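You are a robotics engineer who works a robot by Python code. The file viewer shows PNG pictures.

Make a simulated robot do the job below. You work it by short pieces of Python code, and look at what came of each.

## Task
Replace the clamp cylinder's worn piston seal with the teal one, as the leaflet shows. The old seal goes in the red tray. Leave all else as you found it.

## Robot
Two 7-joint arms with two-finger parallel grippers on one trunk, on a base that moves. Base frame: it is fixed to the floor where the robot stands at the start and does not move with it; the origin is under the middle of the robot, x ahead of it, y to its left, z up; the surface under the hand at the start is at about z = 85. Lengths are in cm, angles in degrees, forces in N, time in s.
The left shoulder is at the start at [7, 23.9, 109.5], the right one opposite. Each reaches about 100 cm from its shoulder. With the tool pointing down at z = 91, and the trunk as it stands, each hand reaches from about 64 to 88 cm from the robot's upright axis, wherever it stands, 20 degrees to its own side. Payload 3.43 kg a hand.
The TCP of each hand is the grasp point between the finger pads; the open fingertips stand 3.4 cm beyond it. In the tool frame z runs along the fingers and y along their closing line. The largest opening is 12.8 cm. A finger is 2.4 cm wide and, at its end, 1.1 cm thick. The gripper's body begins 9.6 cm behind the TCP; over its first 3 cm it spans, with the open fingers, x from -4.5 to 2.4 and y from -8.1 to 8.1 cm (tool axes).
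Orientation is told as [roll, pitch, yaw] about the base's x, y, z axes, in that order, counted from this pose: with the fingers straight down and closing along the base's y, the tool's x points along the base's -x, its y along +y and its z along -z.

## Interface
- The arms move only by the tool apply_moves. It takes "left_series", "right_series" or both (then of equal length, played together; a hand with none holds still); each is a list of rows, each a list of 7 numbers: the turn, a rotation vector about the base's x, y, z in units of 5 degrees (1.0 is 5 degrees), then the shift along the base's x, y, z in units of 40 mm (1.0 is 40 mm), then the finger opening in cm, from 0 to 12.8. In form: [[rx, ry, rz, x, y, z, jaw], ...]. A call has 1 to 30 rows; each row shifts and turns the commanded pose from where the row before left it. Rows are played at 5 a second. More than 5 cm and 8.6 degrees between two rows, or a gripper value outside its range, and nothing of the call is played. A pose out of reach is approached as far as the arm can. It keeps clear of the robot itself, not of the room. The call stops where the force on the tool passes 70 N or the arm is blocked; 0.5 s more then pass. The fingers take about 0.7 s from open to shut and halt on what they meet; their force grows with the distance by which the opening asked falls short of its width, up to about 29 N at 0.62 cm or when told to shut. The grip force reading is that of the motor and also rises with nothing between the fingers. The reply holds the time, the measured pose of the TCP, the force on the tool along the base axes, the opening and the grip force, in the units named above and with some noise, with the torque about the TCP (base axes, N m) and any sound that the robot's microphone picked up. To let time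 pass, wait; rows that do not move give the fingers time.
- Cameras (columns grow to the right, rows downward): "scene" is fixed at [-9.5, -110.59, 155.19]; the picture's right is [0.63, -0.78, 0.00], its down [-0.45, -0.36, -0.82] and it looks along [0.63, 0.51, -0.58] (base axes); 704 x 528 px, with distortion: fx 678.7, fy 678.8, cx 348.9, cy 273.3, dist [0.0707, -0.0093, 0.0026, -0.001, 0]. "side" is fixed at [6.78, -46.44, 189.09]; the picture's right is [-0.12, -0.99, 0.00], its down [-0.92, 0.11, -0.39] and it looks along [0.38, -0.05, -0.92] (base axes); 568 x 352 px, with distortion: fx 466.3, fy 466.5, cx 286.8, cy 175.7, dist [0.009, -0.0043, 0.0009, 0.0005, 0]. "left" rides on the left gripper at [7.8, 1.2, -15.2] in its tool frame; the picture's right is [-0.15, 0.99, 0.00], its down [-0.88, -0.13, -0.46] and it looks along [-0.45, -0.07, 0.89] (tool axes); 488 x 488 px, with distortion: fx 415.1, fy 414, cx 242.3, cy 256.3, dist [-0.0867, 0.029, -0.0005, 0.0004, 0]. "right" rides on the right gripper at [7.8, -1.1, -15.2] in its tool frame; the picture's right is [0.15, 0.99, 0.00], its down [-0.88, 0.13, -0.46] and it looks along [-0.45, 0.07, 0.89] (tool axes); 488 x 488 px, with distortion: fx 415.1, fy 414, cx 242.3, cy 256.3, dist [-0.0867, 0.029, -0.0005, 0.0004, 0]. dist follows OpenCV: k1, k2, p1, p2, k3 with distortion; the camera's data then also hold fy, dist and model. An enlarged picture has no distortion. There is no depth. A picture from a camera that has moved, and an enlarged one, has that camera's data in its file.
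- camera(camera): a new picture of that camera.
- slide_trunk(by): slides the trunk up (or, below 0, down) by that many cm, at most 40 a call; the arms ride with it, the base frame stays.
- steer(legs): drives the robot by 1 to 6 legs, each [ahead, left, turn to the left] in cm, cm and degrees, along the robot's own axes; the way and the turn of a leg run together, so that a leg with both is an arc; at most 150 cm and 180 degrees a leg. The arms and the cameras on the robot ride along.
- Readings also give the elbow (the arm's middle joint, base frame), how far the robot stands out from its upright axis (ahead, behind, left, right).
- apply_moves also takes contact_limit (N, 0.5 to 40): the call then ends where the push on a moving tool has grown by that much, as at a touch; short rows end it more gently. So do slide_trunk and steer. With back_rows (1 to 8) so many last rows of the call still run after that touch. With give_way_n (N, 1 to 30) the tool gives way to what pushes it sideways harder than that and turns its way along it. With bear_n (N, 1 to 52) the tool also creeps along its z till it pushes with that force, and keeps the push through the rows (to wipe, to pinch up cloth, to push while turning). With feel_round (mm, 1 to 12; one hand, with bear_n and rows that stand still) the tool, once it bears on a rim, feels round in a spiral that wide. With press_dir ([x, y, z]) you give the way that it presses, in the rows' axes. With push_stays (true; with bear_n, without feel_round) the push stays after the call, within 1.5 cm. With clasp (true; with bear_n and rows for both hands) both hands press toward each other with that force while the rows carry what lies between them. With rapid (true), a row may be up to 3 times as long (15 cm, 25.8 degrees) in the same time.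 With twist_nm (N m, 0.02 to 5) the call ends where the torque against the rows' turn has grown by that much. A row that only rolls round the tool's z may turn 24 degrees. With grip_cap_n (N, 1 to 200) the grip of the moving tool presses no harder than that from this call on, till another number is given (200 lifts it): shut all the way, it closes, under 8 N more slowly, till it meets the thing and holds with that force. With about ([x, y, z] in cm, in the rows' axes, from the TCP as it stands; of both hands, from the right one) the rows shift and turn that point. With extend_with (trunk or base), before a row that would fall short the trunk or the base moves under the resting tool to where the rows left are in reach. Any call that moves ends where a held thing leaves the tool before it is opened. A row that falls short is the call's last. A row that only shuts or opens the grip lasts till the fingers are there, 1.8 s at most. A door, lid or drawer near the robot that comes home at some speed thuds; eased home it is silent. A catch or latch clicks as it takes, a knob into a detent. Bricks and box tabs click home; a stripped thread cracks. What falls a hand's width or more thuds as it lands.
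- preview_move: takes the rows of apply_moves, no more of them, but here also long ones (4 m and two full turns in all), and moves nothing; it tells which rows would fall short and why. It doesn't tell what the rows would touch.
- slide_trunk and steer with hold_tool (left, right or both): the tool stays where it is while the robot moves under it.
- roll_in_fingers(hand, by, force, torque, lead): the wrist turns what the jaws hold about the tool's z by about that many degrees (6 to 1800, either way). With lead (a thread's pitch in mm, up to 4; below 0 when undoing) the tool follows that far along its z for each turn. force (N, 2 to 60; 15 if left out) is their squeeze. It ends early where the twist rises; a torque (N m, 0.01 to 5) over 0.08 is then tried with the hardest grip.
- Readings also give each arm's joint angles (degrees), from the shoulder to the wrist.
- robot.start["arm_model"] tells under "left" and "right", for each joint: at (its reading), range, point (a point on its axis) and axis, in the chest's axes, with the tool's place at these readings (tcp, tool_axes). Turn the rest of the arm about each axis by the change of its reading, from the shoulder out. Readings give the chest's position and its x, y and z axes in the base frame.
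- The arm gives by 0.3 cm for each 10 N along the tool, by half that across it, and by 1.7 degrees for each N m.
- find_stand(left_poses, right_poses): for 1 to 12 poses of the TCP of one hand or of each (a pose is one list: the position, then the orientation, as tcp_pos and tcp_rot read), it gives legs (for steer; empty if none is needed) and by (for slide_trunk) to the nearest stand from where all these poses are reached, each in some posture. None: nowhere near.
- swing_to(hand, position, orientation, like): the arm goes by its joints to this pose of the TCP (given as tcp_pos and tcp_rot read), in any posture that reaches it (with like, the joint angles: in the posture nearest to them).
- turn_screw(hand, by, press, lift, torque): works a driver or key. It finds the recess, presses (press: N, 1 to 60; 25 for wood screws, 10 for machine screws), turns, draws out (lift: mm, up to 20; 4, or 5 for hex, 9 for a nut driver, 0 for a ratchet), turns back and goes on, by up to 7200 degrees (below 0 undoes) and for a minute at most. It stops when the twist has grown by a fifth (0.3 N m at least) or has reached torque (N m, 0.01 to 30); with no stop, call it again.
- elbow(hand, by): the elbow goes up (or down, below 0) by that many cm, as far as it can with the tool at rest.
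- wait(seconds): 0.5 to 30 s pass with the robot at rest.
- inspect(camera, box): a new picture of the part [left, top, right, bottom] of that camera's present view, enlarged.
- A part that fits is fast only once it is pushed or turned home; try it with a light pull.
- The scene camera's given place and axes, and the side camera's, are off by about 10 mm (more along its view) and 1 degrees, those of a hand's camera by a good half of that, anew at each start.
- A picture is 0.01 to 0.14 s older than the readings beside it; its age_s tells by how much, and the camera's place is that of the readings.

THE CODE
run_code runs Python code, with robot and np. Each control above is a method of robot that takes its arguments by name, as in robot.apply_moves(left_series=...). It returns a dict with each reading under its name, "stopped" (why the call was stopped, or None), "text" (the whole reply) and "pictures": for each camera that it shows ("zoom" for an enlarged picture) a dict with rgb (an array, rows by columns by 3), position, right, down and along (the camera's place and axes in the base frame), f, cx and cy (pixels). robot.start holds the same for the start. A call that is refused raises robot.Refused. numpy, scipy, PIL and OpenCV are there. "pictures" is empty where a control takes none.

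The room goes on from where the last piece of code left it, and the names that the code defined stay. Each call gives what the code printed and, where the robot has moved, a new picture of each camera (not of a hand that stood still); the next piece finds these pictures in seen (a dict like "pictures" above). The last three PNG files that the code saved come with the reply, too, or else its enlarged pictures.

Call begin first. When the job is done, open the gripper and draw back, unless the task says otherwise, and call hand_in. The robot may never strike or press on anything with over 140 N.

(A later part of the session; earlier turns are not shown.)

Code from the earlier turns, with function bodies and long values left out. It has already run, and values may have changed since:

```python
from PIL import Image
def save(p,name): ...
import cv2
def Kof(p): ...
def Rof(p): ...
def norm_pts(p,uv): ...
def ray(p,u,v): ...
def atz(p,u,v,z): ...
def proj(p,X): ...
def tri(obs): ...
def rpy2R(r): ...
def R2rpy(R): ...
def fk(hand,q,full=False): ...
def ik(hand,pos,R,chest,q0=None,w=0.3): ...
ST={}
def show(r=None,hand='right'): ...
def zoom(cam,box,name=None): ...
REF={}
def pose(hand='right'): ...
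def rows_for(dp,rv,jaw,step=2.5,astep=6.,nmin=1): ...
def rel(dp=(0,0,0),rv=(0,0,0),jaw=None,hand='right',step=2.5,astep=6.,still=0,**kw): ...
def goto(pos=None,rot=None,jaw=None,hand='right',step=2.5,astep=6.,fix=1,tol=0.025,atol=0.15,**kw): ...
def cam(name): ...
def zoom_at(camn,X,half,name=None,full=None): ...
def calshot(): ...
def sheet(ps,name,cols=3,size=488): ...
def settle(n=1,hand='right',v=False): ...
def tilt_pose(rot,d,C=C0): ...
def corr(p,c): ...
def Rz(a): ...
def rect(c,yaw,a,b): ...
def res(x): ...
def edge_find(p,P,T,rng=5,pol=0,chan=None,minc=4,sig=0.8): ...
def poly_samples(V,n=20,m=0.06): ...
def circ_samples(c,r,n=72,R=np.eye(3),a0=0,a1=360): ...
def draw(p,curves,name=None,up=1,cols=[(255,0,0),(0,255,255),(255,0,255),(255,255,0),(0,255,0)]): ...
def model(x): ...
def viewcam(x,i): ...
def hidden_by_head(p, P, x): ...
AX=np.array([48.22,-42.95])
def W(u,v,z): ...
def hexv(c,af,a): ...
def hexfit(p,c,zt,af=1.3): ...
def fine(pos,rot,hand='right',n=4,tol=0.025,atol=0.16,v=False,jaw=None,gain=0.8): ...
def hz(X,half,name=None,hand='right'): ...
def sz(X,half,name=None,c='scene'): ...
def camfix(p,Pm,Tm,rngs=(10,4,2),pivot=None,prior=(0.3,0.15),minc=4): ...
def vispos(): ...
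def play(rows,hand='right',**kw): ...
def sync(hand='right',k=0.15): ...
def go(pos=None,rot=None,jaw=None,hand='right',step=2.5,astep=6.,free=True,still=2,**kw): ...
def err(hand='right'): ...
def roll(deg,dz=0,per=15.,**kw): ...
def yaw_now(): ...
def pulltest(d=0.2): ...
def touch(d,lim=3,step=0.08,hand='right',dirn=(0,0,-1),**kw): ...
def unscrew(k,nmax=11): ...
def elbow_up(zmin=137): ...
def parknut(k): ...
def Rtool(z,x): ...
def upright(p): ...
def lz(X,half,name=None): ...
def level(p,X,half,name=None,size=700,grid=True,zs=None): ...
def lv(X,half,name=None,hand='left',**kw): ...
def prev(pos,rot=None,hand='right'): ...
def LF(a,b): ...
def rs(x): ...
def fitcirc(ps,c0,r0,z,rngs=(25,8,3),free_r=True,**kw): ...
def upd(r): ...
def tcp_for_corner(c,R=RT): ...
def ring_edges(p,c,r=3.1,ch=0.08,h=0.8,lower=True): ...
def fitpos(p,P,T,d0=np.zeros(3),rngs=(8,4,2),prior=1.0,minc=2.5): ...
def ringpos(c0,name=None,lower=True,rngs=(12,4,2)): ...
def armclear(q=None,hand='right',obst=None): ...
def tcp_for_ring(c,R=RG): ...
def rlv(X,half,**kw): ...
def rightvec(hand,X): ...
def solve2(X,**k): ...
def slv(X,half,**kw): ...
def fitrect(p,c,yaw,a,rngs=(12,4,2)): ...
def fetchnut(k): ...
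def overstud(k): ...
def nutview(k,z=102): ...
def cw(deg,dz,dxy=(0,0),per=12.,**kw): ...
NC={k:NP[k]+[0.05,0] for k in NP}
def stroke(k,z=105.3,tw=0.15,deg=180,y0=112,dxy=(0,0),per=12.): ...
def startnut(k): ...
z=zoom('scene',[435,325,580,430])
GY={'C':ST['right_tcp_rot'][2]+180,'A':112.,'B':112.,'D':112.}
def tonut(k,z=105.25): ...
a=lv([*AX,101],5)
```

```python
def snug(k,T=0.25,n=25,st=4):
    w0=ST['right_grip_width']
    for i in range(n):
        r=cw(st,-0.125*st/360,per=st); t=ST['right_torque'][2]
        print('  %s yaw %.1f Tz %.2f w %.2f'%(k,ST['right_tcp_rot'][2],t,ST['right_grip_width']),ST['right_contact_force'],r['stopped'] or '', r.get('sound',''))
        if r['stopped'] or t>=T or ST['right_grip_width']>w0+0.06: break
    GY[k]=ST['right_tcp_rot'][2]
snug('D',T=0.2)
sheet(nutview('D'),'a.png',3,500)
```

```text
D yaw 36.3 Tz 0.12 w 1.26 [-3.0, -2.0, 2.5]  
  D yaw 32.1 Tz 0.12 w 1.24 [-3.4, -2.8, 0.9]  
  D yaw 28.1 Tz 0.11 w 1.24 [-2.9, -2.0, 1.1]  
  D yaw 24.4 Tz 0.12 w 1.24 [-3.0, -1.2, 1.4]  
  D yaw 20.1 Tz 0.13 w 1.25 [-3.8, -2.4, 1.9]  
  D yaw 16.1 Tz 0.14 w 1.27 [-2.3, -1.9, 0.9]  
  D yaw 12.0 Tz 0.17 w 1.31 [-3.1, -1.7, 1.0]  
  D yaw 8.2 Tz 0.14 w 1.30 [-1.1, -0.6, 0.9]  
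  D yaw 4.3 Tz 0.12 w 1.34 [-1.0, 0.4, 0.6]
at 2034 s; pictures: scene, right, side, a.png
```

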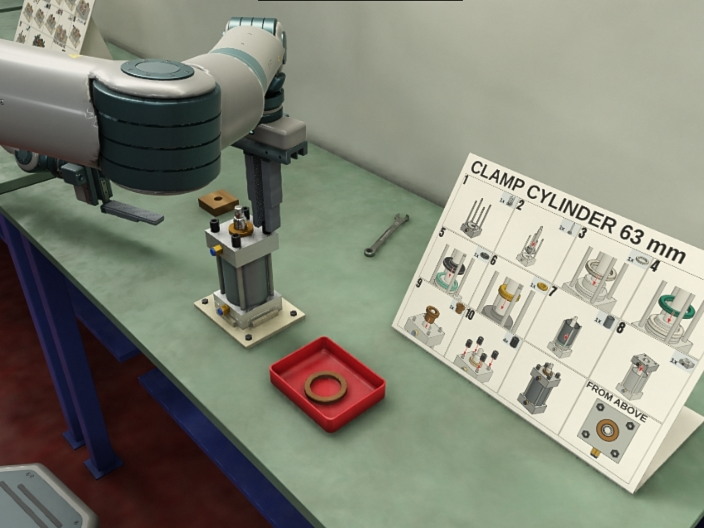

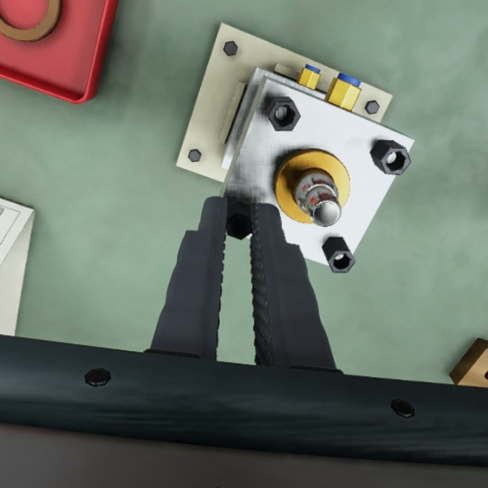

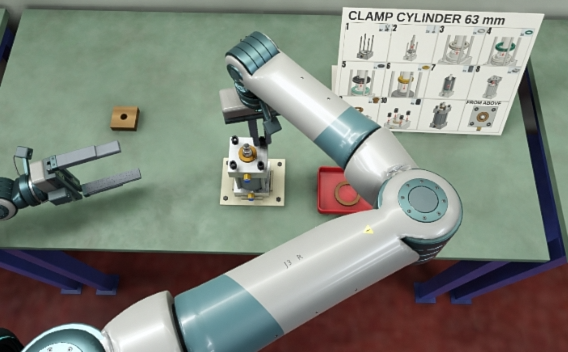

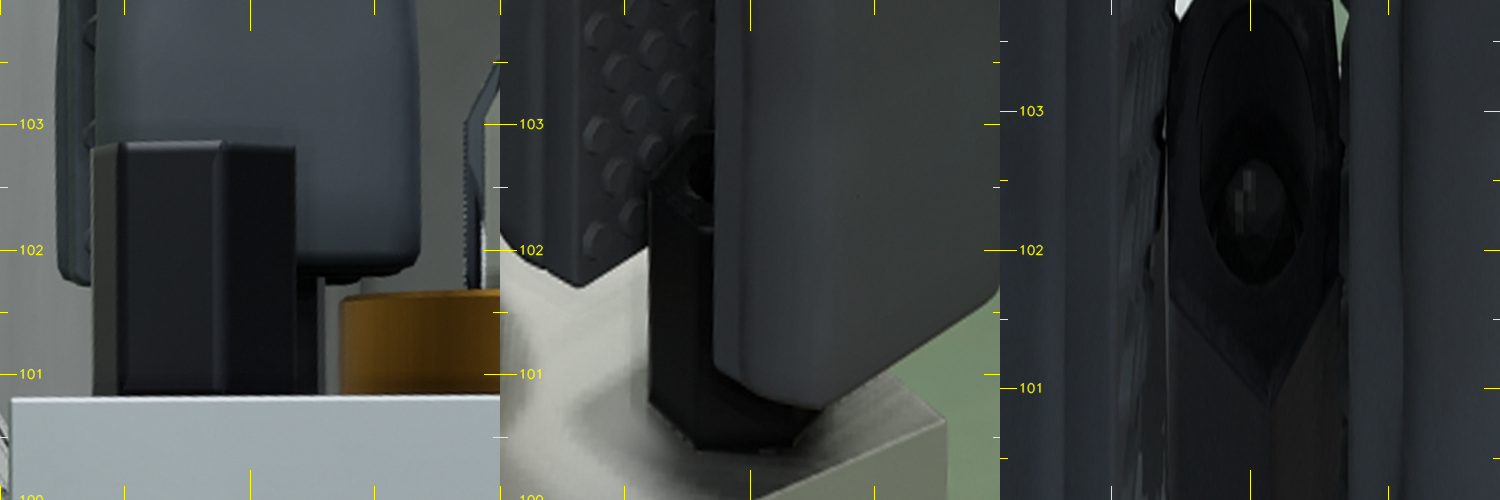

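```python
GY['D']=17.
for k in 'BCA':
    if not tonut(k,105.2): print('bad',k); break
    rel(jaw=0,still=2,grip_cap_n=200); print(ST['right_finger_force'],ST['right_grip_width'])
    snug(k,T=0.24,n=14)
a=lv([*AX,101],5)
sheet([REF['lv_top'],a],'a.png',2,800)
```

```text
B grip 1.25 [-1.8, -0.1, 0.8] [-0.08, 0.02, 0.06] [0.3, -0.1, 99.8]
21.7 1.25
  B yaw 96.4 Tz 0.11 w 1.25 [-1.3, -0.1, 0.6]  
  B yaw 92.5 Tz 0.14 w 1.26 [-0.9, 0.3, 0.2]  
  B yaw 88.4 Tz 0.12 w 1.26 [-2.4, 0.5, -0.2]  
  B yaw 84.2 Tz 0.18 w 1.25 [-2.6, 0.7, 0.8]  
  B yaw 80.3 Tz 0.17 w 1.26 [-1.6, 0.5, -0.4]  
  B yaw 76.1 Tz 0.12 w 1.30 [-2.2, 0.2, 0.4]  
  B yaw 72.4 Tz 0.14 w 1.29 [-1.7, 0.6, 0.4]  
  B yaw 68.6 Tz 0.07 w 1.33 [-2.7, 0.9, -0.8]  
C grip 1.24 [3.0, -2.3, 0.3] [-0.09, -0.09, 0.08] [0.0, 0.0, 99.9]
29.0 1.24
  C yaw 96.4 Tz 0.12 w 1.24 [2.2, 0.2, 0.5]  
  C yaw 92.3 Tz 0.10 w 1.24 [2.3, -0.4, 0.6]  
  C yaw 88.2 Tz 0.16 w 1.24 [2.8, -0.5, 1.0]  
  C yaw 84.4 Tz 0.11 w 1.24 [2.3, 0.2, 0.1]  
  C yaw 80.5 Tz 0.14 w 1.24 [3.5, -0.4, 1.6]  
  C yaw 76.6 Tz 0.15 w 1.24 [2.1, 1.6, 0.9]  
  C yaw 72.6 Tz 0.15 w 1.24 [2.3, 0.4, 0.9]  
  C yaw 68.5 Tz 0.18 w 1.24 [2.5, 1.7, 1.6]  
  C yaw 64.2 Tz 0.20 w 1.25 [1.2, -2.5, 0.7]  
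  C yaw 60.3 Tz 0.07 w 1.25 [-0.6, 1.9, 1.0]  
  C yaw 56.4 Tz 0.12 w 1.25 [-0.2, 2.4, 0.4]  
  C yaw 52.6 Tz 0.17 w 1.25 [0.2, 2.3, 0.8]  
  C yaw 48.4 Tz 0.18 w 1.26 [-0.8, 1.6, 0.8]  
  C yaw 44.6 Tz 0.16 w 1.26 [2.8, 0.7, 0.9]  
A grip 1.23 [0.9, 0.7, 0.1] [0.05, -0.04, 0.05] [0.0, -0.1, 100.6]
28.2 1.23
  A yaw 97.1 Tz 0.13 w 1.23 [2.8, 1.7, 0.9]  
  A yaw 93.1 Tz 0.15 w 1.23 [1.2, 2.9, -0.3]  
  A yaw 89.0 Tz 0.17 w 1.21 [2.7, 2.8, 1.3]  
  A yaw 85.0 Tz 0.17 w 1.21 [1.8, 3.6, 0.7]  
  A yaw 81.0 Tz 0.16 w 1.21 [1.8, 2.2, 1.5]  
  A yaw 77.2 Tz 0.13 w 1.21 [1.6, 3.0, 0.8]  
  A yaw 72.9 Tz 0.15 w 1.21 [0.4, 1.5, 1.3]  
  A yaw 69.0 Tz 0.18 w 1.22 [2.6, 1.1, 1.3]  
  A yaw 64.8 Tz 0.18 w 1.22 [1.8, 0.3, 1.0]  
  A yaw 60.8 Tz 0.13 w 1.22 [3.3, 0.3, 0.3]  
  A yaw 56.9 Tz 0.21 w 1.24 [4.1, 2.1, 0.7]  
  A yaw 53.3 Tz 0.17 w 1.24 [2.0, 0.9, -0.4]  
  A yaw 49.1 Tz 0.23 w 1.25 [3.3, 1.3, 0.7]  
  A yaw 45.2 Tz 0.14 w 1.29 [1.2, 2.6, 1.0]
at 2097 s; pictures: scene, right, side, a.png
```

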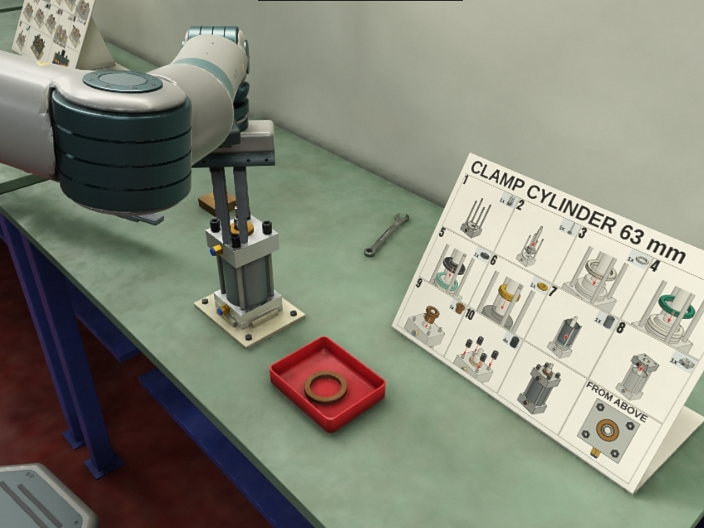

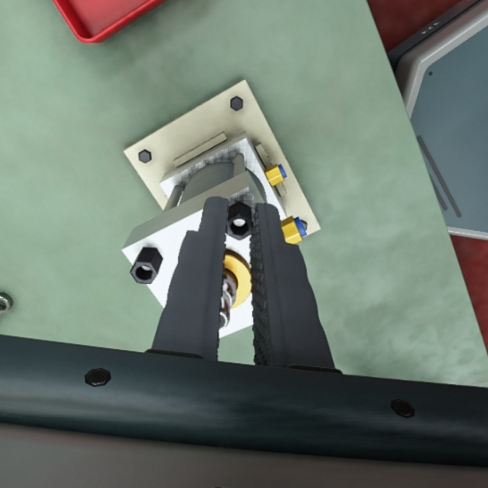

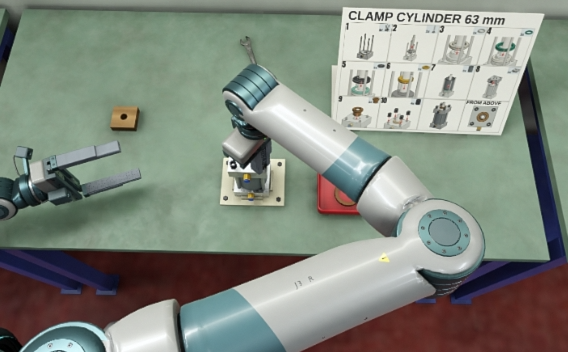

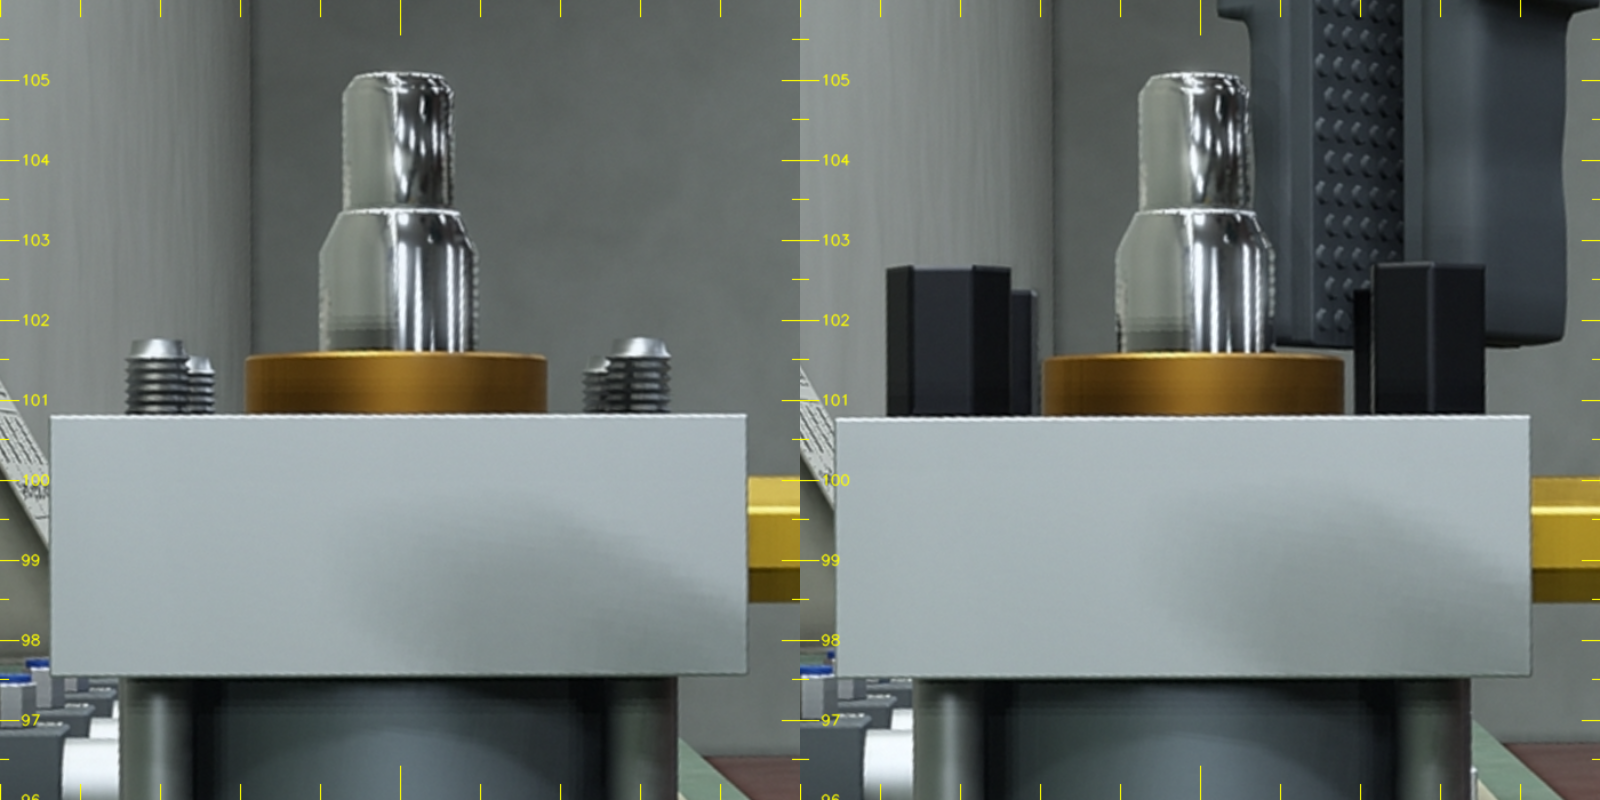

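```python
GY['B']=79.; GY['D']=77.
for k in 'BD':
    if not tonut(k,105.2): print('bad',k); break
    print(ST['right_finger_force'],ST['right_grip_width'])
    snug(k,T=0.24,n=9)
rel(jaw=2.3,still=2); go([None,None,110]); go([None,None,114])
a=lv([*AX,101],5)
sheet([REF['lv_top'],a],'a.png',2,800)
```

```text
B grip 1.24 [3.3, 0.2, 1.4] [-0.04, -0.03, 0.06] [-0.2, -0.2, 78.8]
29.3 1.24
  B yaw 75.4 Tz 0.17 w 1.25 [2.7, -0.9, 1.4]  
  B yaw 71.4 Tz 0.14 w 1.25 [3.1, -0.3, -0.2]  
  B yaw 67.5 Tz 0.13 w 1.25 [2.9, 0.2, 0.5]  
  B yaw 63.4 Tz 0.16 w 1.25 [3.6, 0.1, -0.2]  
  B yaw 59.6 Tz 0.16 w 1.25 [4.6, -1.9, 0.7]  
  B yaw 55.3 Tz 0.11 w 1.25 [5.1, -1.6, 0.4]  
  B yaw 51.7 Tz 0.15 w 1.25 [4.7, -2.1, 0.9]  
  B yaw 47.5 Tz 0.14 w 1.26 [4.5, -1.6, 1.2]  
  B yaw 43.6 Tz 0.19 w 1.26 [3.9, -1.5, 0.8]  
D grip 1.22 [1.9, -0.6, 0.9] [0.02, 0.01, 0.02] [-0.1, 0.1, 76.9]
29.2 1.22
  D yaw 73.3 Tz 0.04 w 1.22 [-1.1, 0.2, 1.4]  
  D yaw 69.2 Tz 0.09 w 1.22 [-1.6, 1.7, -2.5]  
  D yaw 65.1 Tz 0.13 w 1.22 [-2.0, 0.5, -0.1]  
  D yaw 61.5 Tz 0.19 w 1.22 [2.1, 0.9, 0.2]  
  D yaw 57.3 Tz 0.14 w 1.23 [2.8, -1.0, 0.1]  
  D yaw 53.5 Tz 0.15 w 1.23 [3.0, 1.0, -0.2]  
  D yaw 49.5 Tz 0.20 w 1.23 [2.9, -0.5, -0.4]  
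  D yaw 45.4 Tz 0.26 w 1.26 [3.1, 0.5, -1.2]
at 2135 s; pictures: scene, right, side, a.png
```

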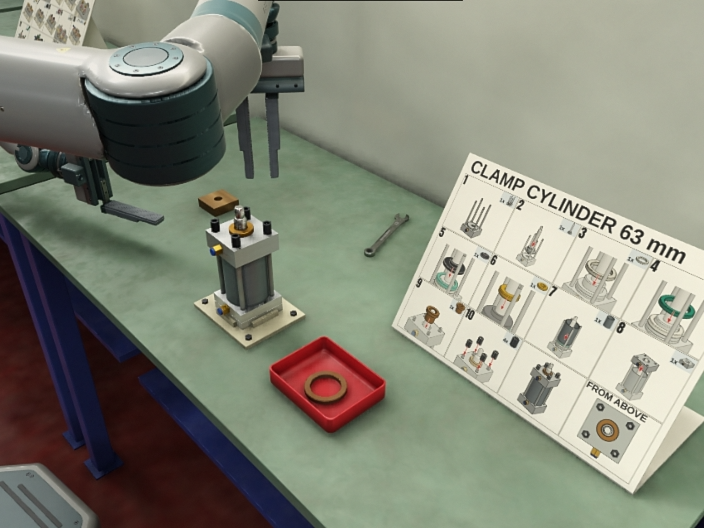

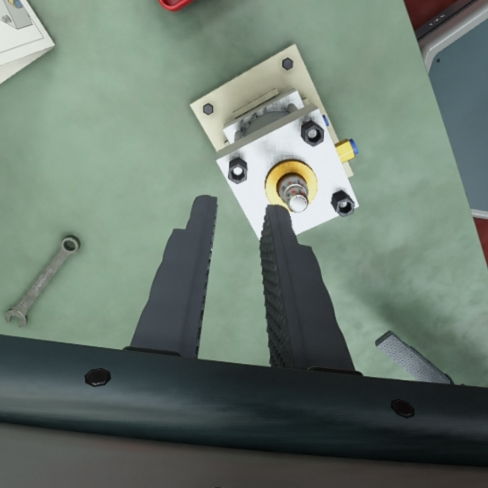

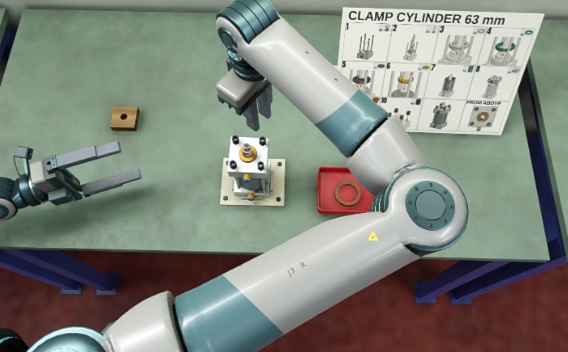

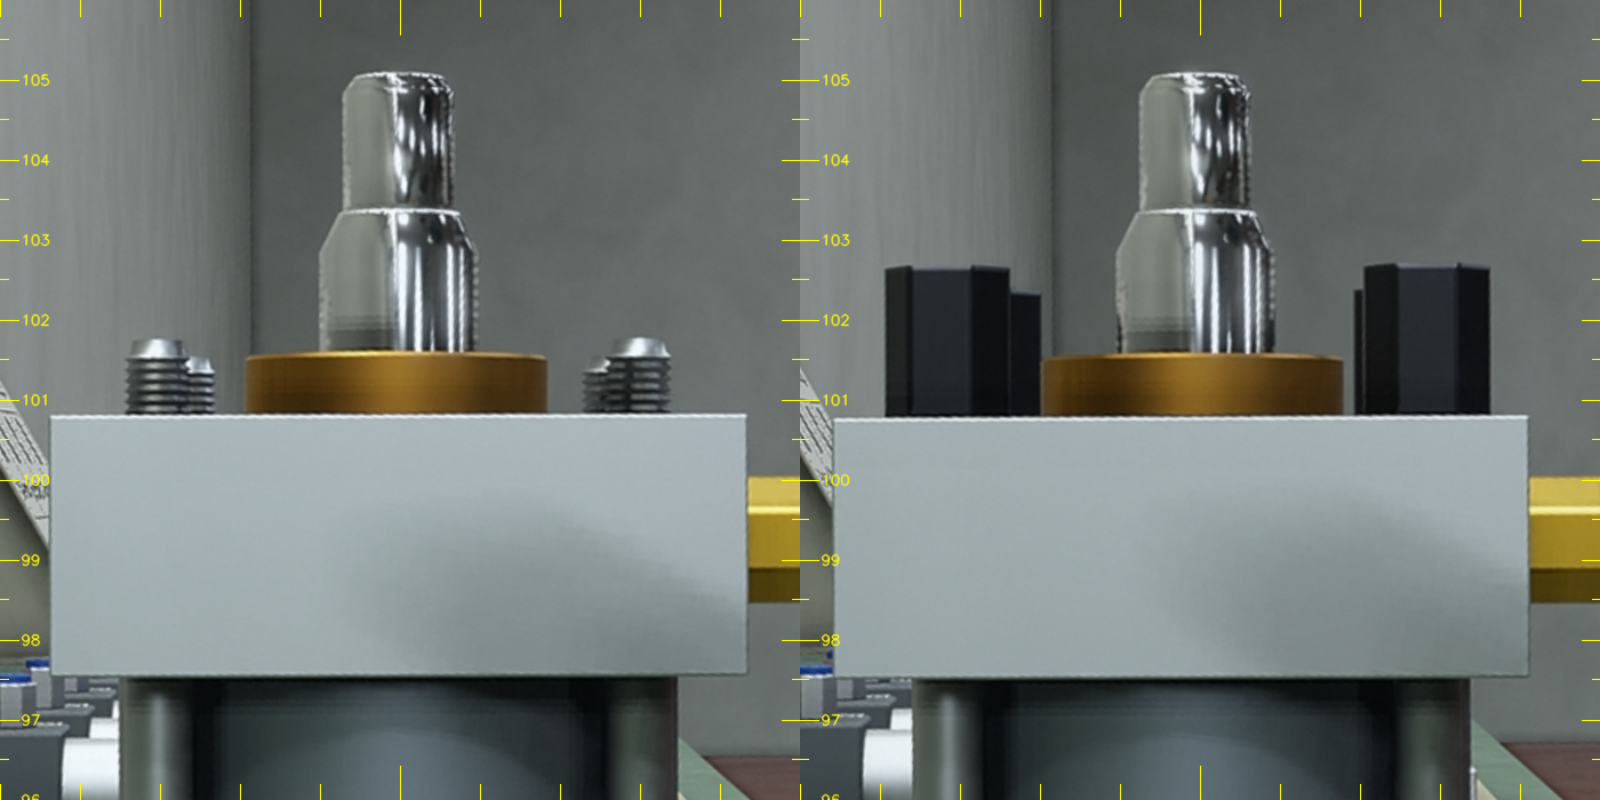

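```python
def rgb(p): return p['rgb'] if isinstance(p,dict) else p
print({k:rgb(v).shape for k,v in REF.items()})
z=zoom('scene',[185,195,302,283])
def pair(a,b,name):
    a=rgb(a); b=rgb(b); b=cv2.resize(b,(a.shape[1],a.shape[0])); Image.fromarray(np.hstack([a,b])).save(name)
pair(REF['scene_top'],z,'a.png')
z2=zoom('scene',[185,270,302,358]); pair(REF['scene_bot'],z2,'b.png')
sheet([lv([*AX,95],11),lv([*AX,88],6.5)],'c.png',2,800)
```

```text
Traceback (most recent call last):
  File "code130", line 2, in <module>
    print({k:rgb(v).shape for k,v in REF.items()})
             ^^^^^^^^^^^^
AttributeError: 'tuple' object has no attribute 'shape'
at 2135 s; pictures: none, as the robot has not moved
```

```python
print({k:type(v).__name__ for k,v in REF.items()})
def pair(a,b,name):
    a=rgb(a); b=rgb(b); b=cv2.resize(b,(a.shape[1],a.shape[0])); Image.fromarray(np.hstack([a,b])).save(name)
z=zoom('scene',[185,195,302,283])
pair(REF['scene_top'],z,'a.png')
z2=zoom('scene',[185,265,310,358]); pair(REF['scene_bot'],z2,'b.png')
sheet([lv([*AX,95],11),lv([*AX,88],6.5)],'c.png',2,800)
```

```text
{'scene_top': 'dict', 'scene_bot': 'dict', 'side_top': 'dict', 'side_bot': 'dict', 'scene': 'dict', 'side': 'dict', 'l_all': 'dict', 'l_top': 'dict', 'l_bot': 'dict', 'lv_top': 'ndarray', 'lv_bot': 'ndarray', 'head_in_hand': 'dict', 'head_in_hand_pose': 'tuple', 'tube_in_hand': 'dict', 'tube_in_hand_pose': 'tuple', 'stack_scene': 'dict', 'stack_top': 'dict', 'stack_lv': 'ndarray', 'yel_in_hand': 'dict', 'yel_in_hand_pose': 'tuple', 'blk_in_hand': 'dict', 'blk_in_hand_pose': 'tuple', 'pis_pose': 'tuple'}
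at 2135 s; pictures: a.png, b.png, c.png
```

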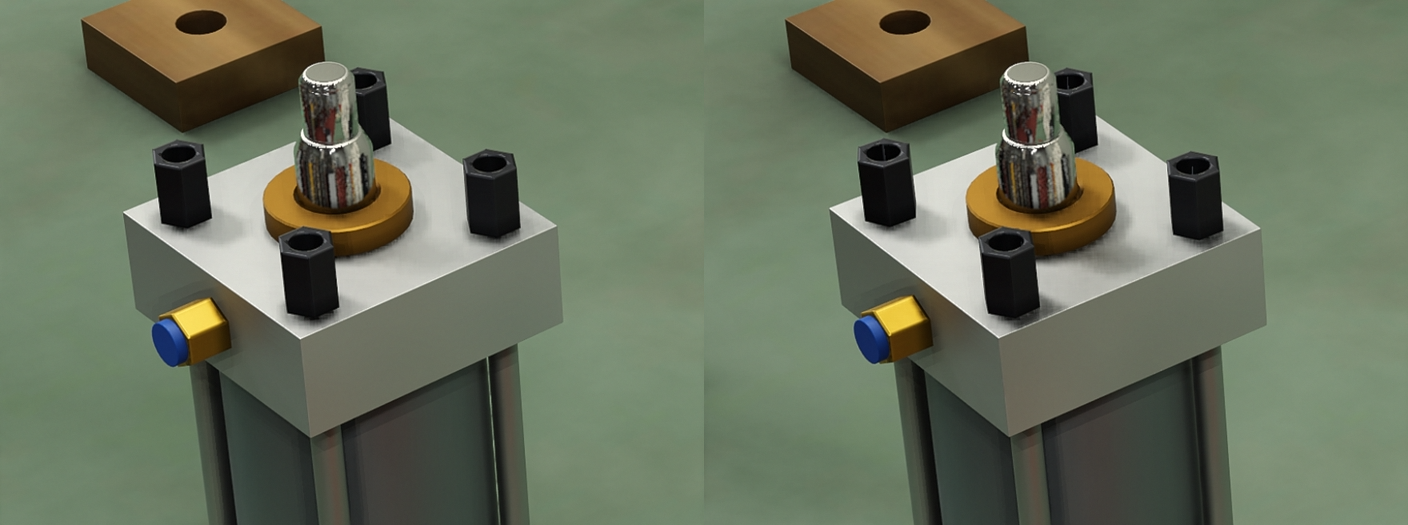

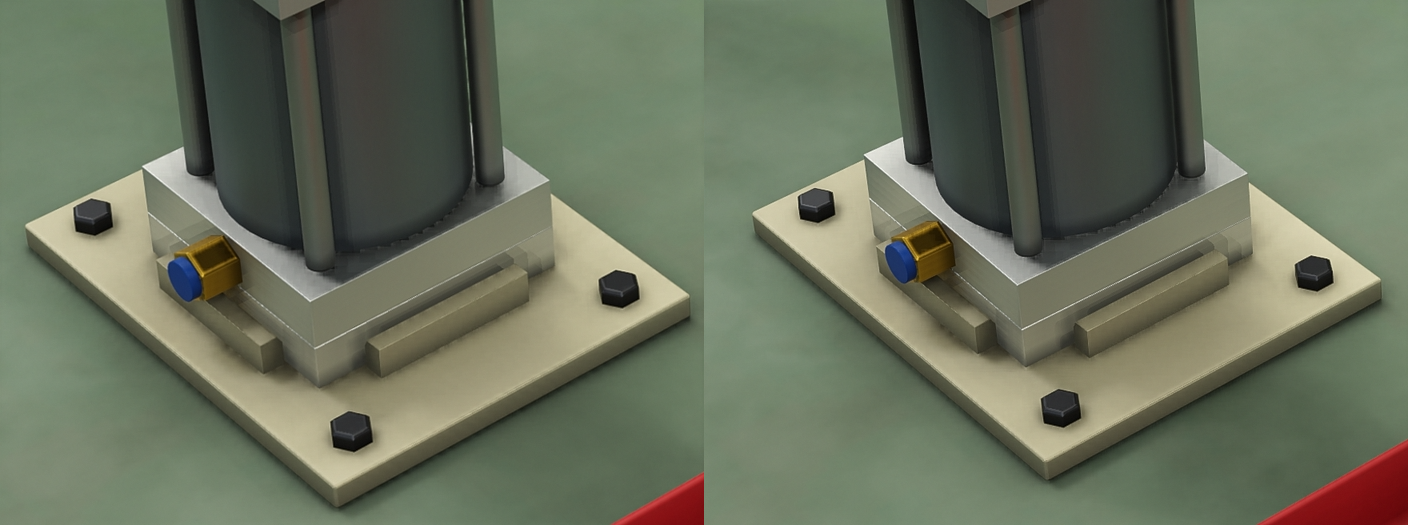

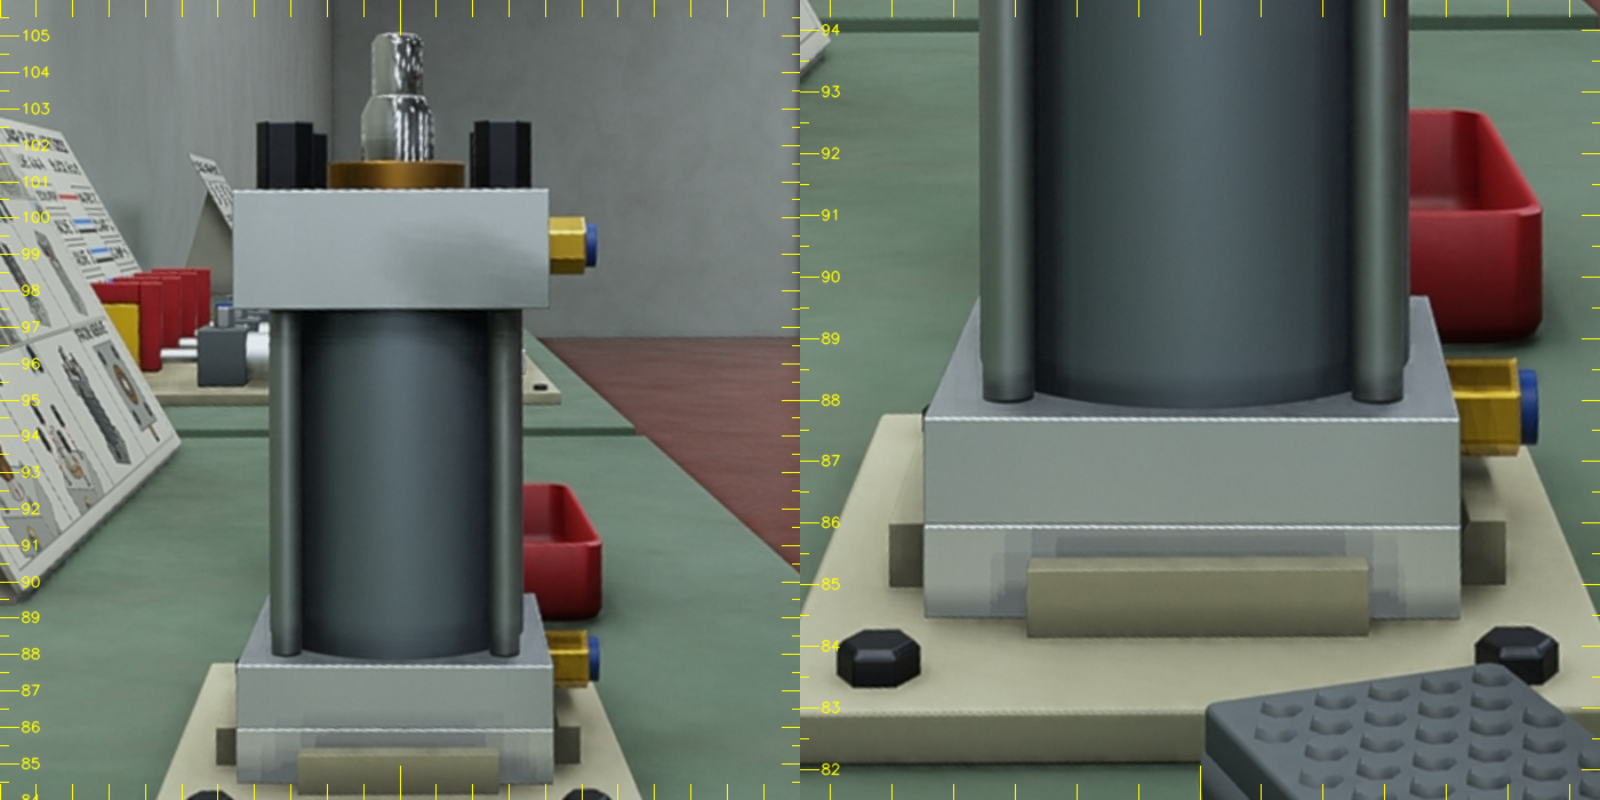

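```python
go([None,None,122],jaw=6); show()
print(robot.preview_move(left_series=[[0,0,0,0,14/4,10/4,12.8]])['text'])
print(robot.preview_move(right_series=[[0,0,0,-6/4,14/4,2/4,6]])['text'])
```

```text
r t 2136.0 pos [50.61, -45.98, 121.88] rot [0.0, 0.0, 44.8] F [-1.0, 0.3, -0.4] T [-0.01, 0.01, 0.0] w 6.05 gf 0.0 stop None []
every row is in reach
every row is in reach
at 2136 s; pictures: scene, right, side
```

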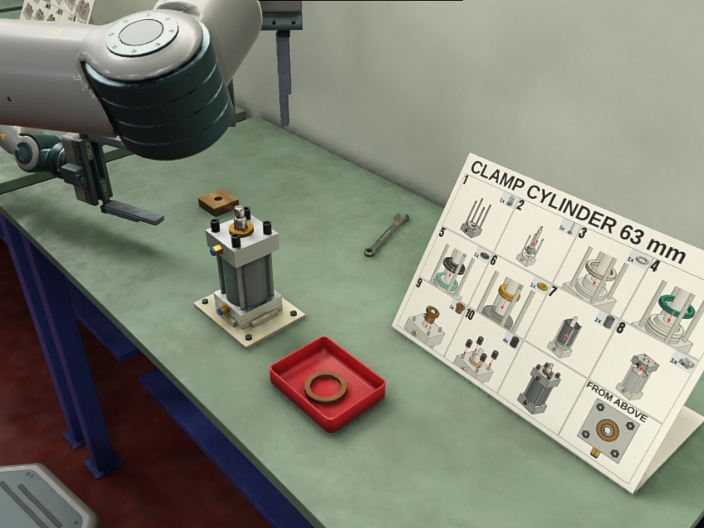

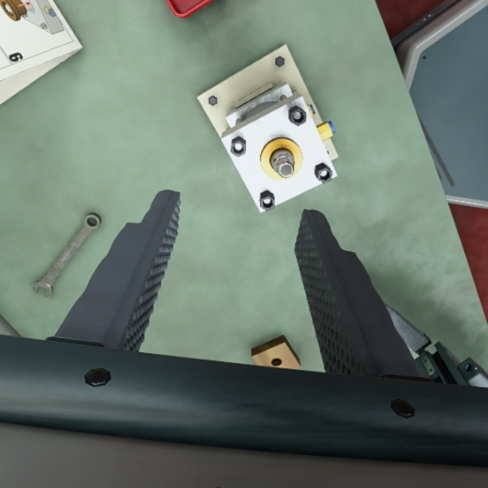

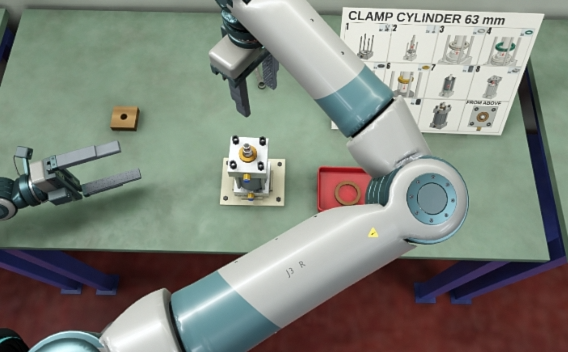

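```python
for i in range(5): rel([0,2,2],hand='left')
rel([0,0,0],hand='left',still=2); show('left') if 'hand' in show.__code__.co_varnames[:1] else None
go([46,-38,124]); show()
s=robot.camera(camera='scene')['pictures']['scene']
pair(REF['scene'],s,'a.png')
z=zoom('scene',[255,325,400,440]); Image.fromarray(rgb(z)).save('b.png')
print(robot.wait(seconds=1)['text'])
```

```text
r t 2142.7 pos [46.04, -37.97, 124.03] rot [-0.2, 0.0, 44.7] F [-0.2, -0.2, -0.3] T [-0.02, 0.03, 0.01] w 6.05 gf 0.1 stop None []
time_s: 2143.7
left_tcp_pos: [49.93, -4.79, 108.95]
left_tcp_rot: [90.1, -0.1, -167.9]
left_contact_force: [0.2, -0.6, 0.2]
left_mean force: [0.05, 0.15, 0.16]
left_torque: [-0.02, 0.0, -0.01]
left_grip_width: 12.79
left_finger_force: 0.1
left_joint angles: [66.2, 41.5, -102.4, 118.7, -101.2, -15.9, 71.7]
left_elbow: [38.09, 49.79, 119.2]
right_tcp_pos: [46.05, -37.99, 124.03]
right_tcp_rot: [0.1, -0.1, 44.6]
right_contact_force: [0.2, 0.4, 0.4]
right_mean force: [0.2, -0.09, -0.07]
right_torque: [0.01, 0.0, -0.03]
right_grip_width: 6.05
right_finger_force: 0.0
right_joint angles: [96.2, 68.5, -73.0, 122.6, 104.6, -107.7, 12.0]
right_elbow: [25.46, -62.82, 137.18]
trunk travel left (down, up): [-82.1, 11.9]
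robot x, y, heading: [0.17, 0.03, -0.0]
stands out: [56.1, 29.9, 57.4, 70.6]
chest position: [0.46, -0.15, 133.65]
chest axes: [[1.0, 0.0, -0.0034], [0.0, 1.0, 0.0008], [0.0034, -0.0008, 1.0]]
at 2144 s; pictures: scene, right, left, side, a.png, b.png
```

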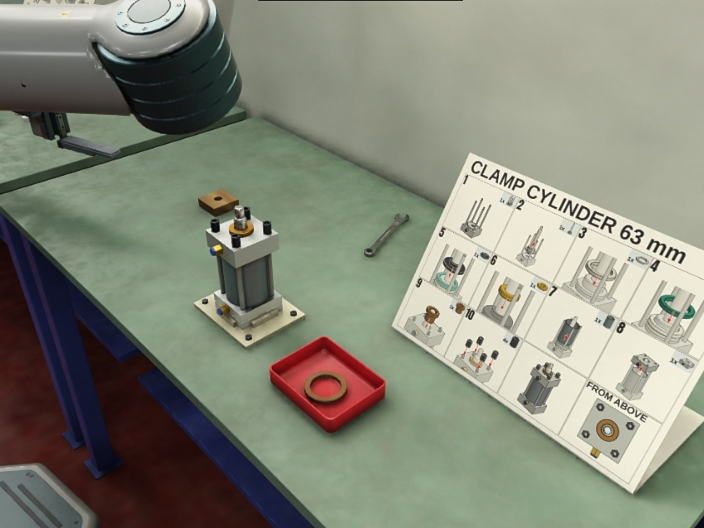

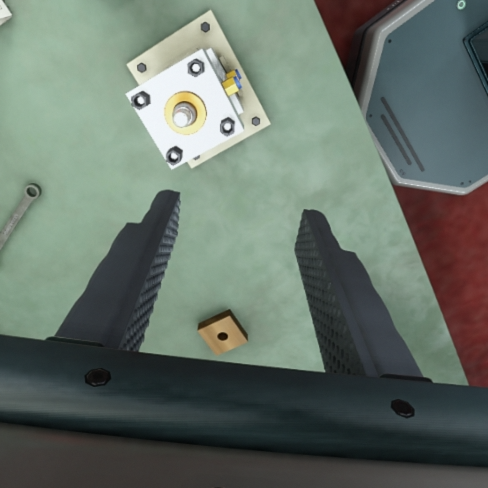

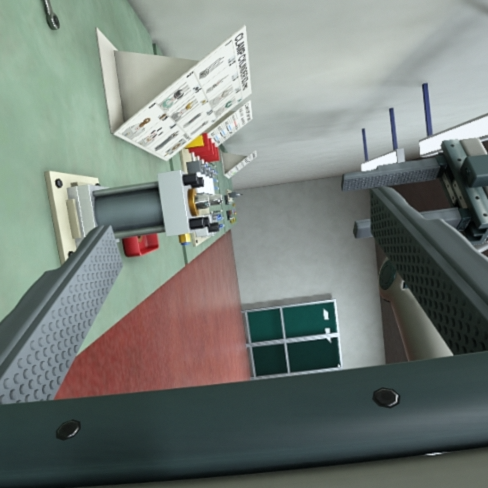

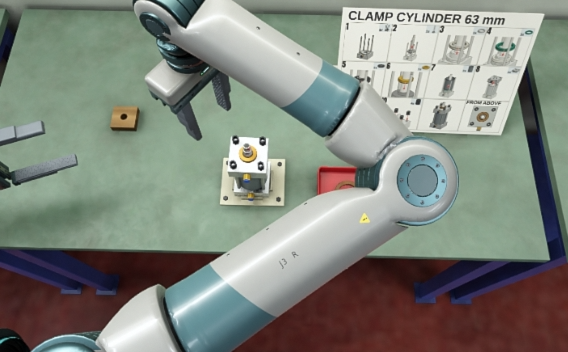

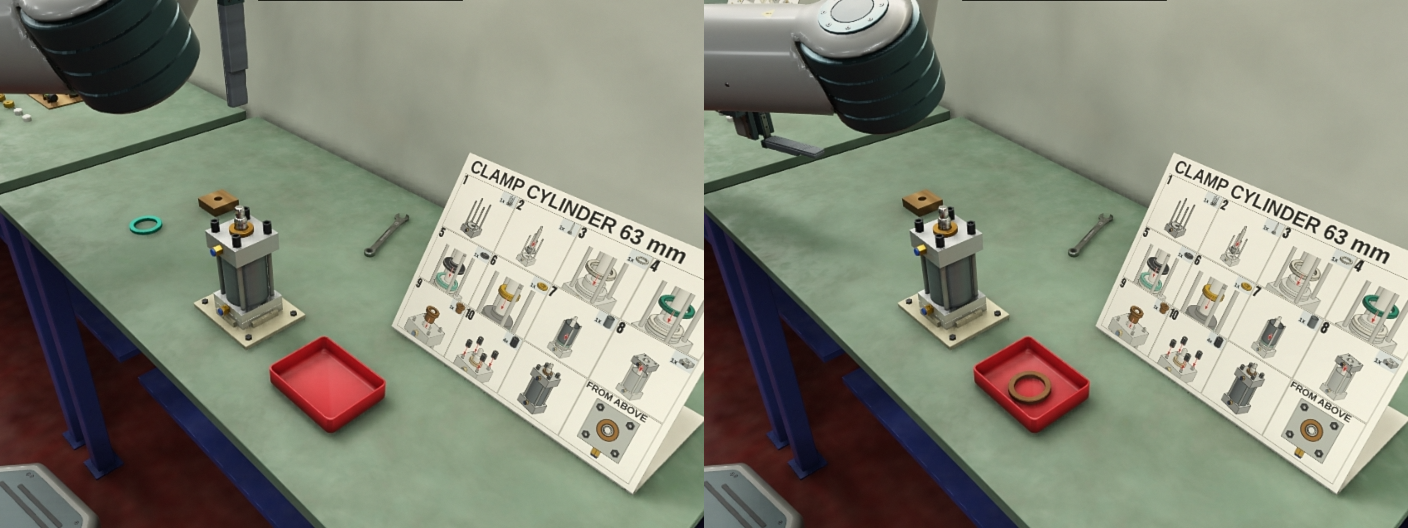

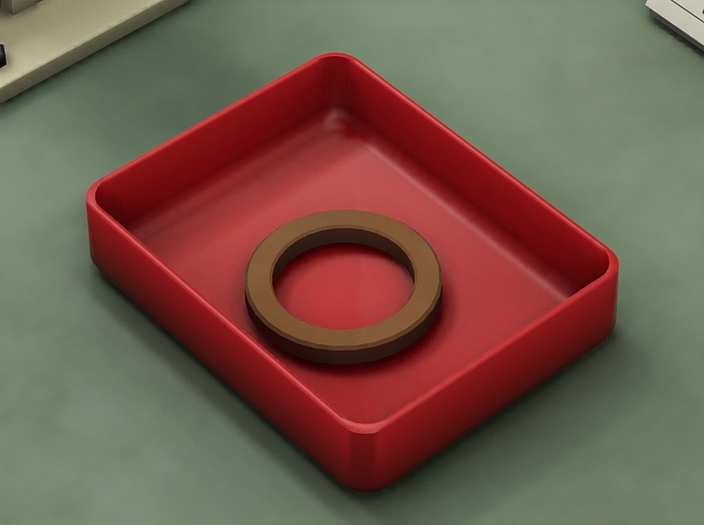

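Request:
hand_in()

```text
Handed in.
```

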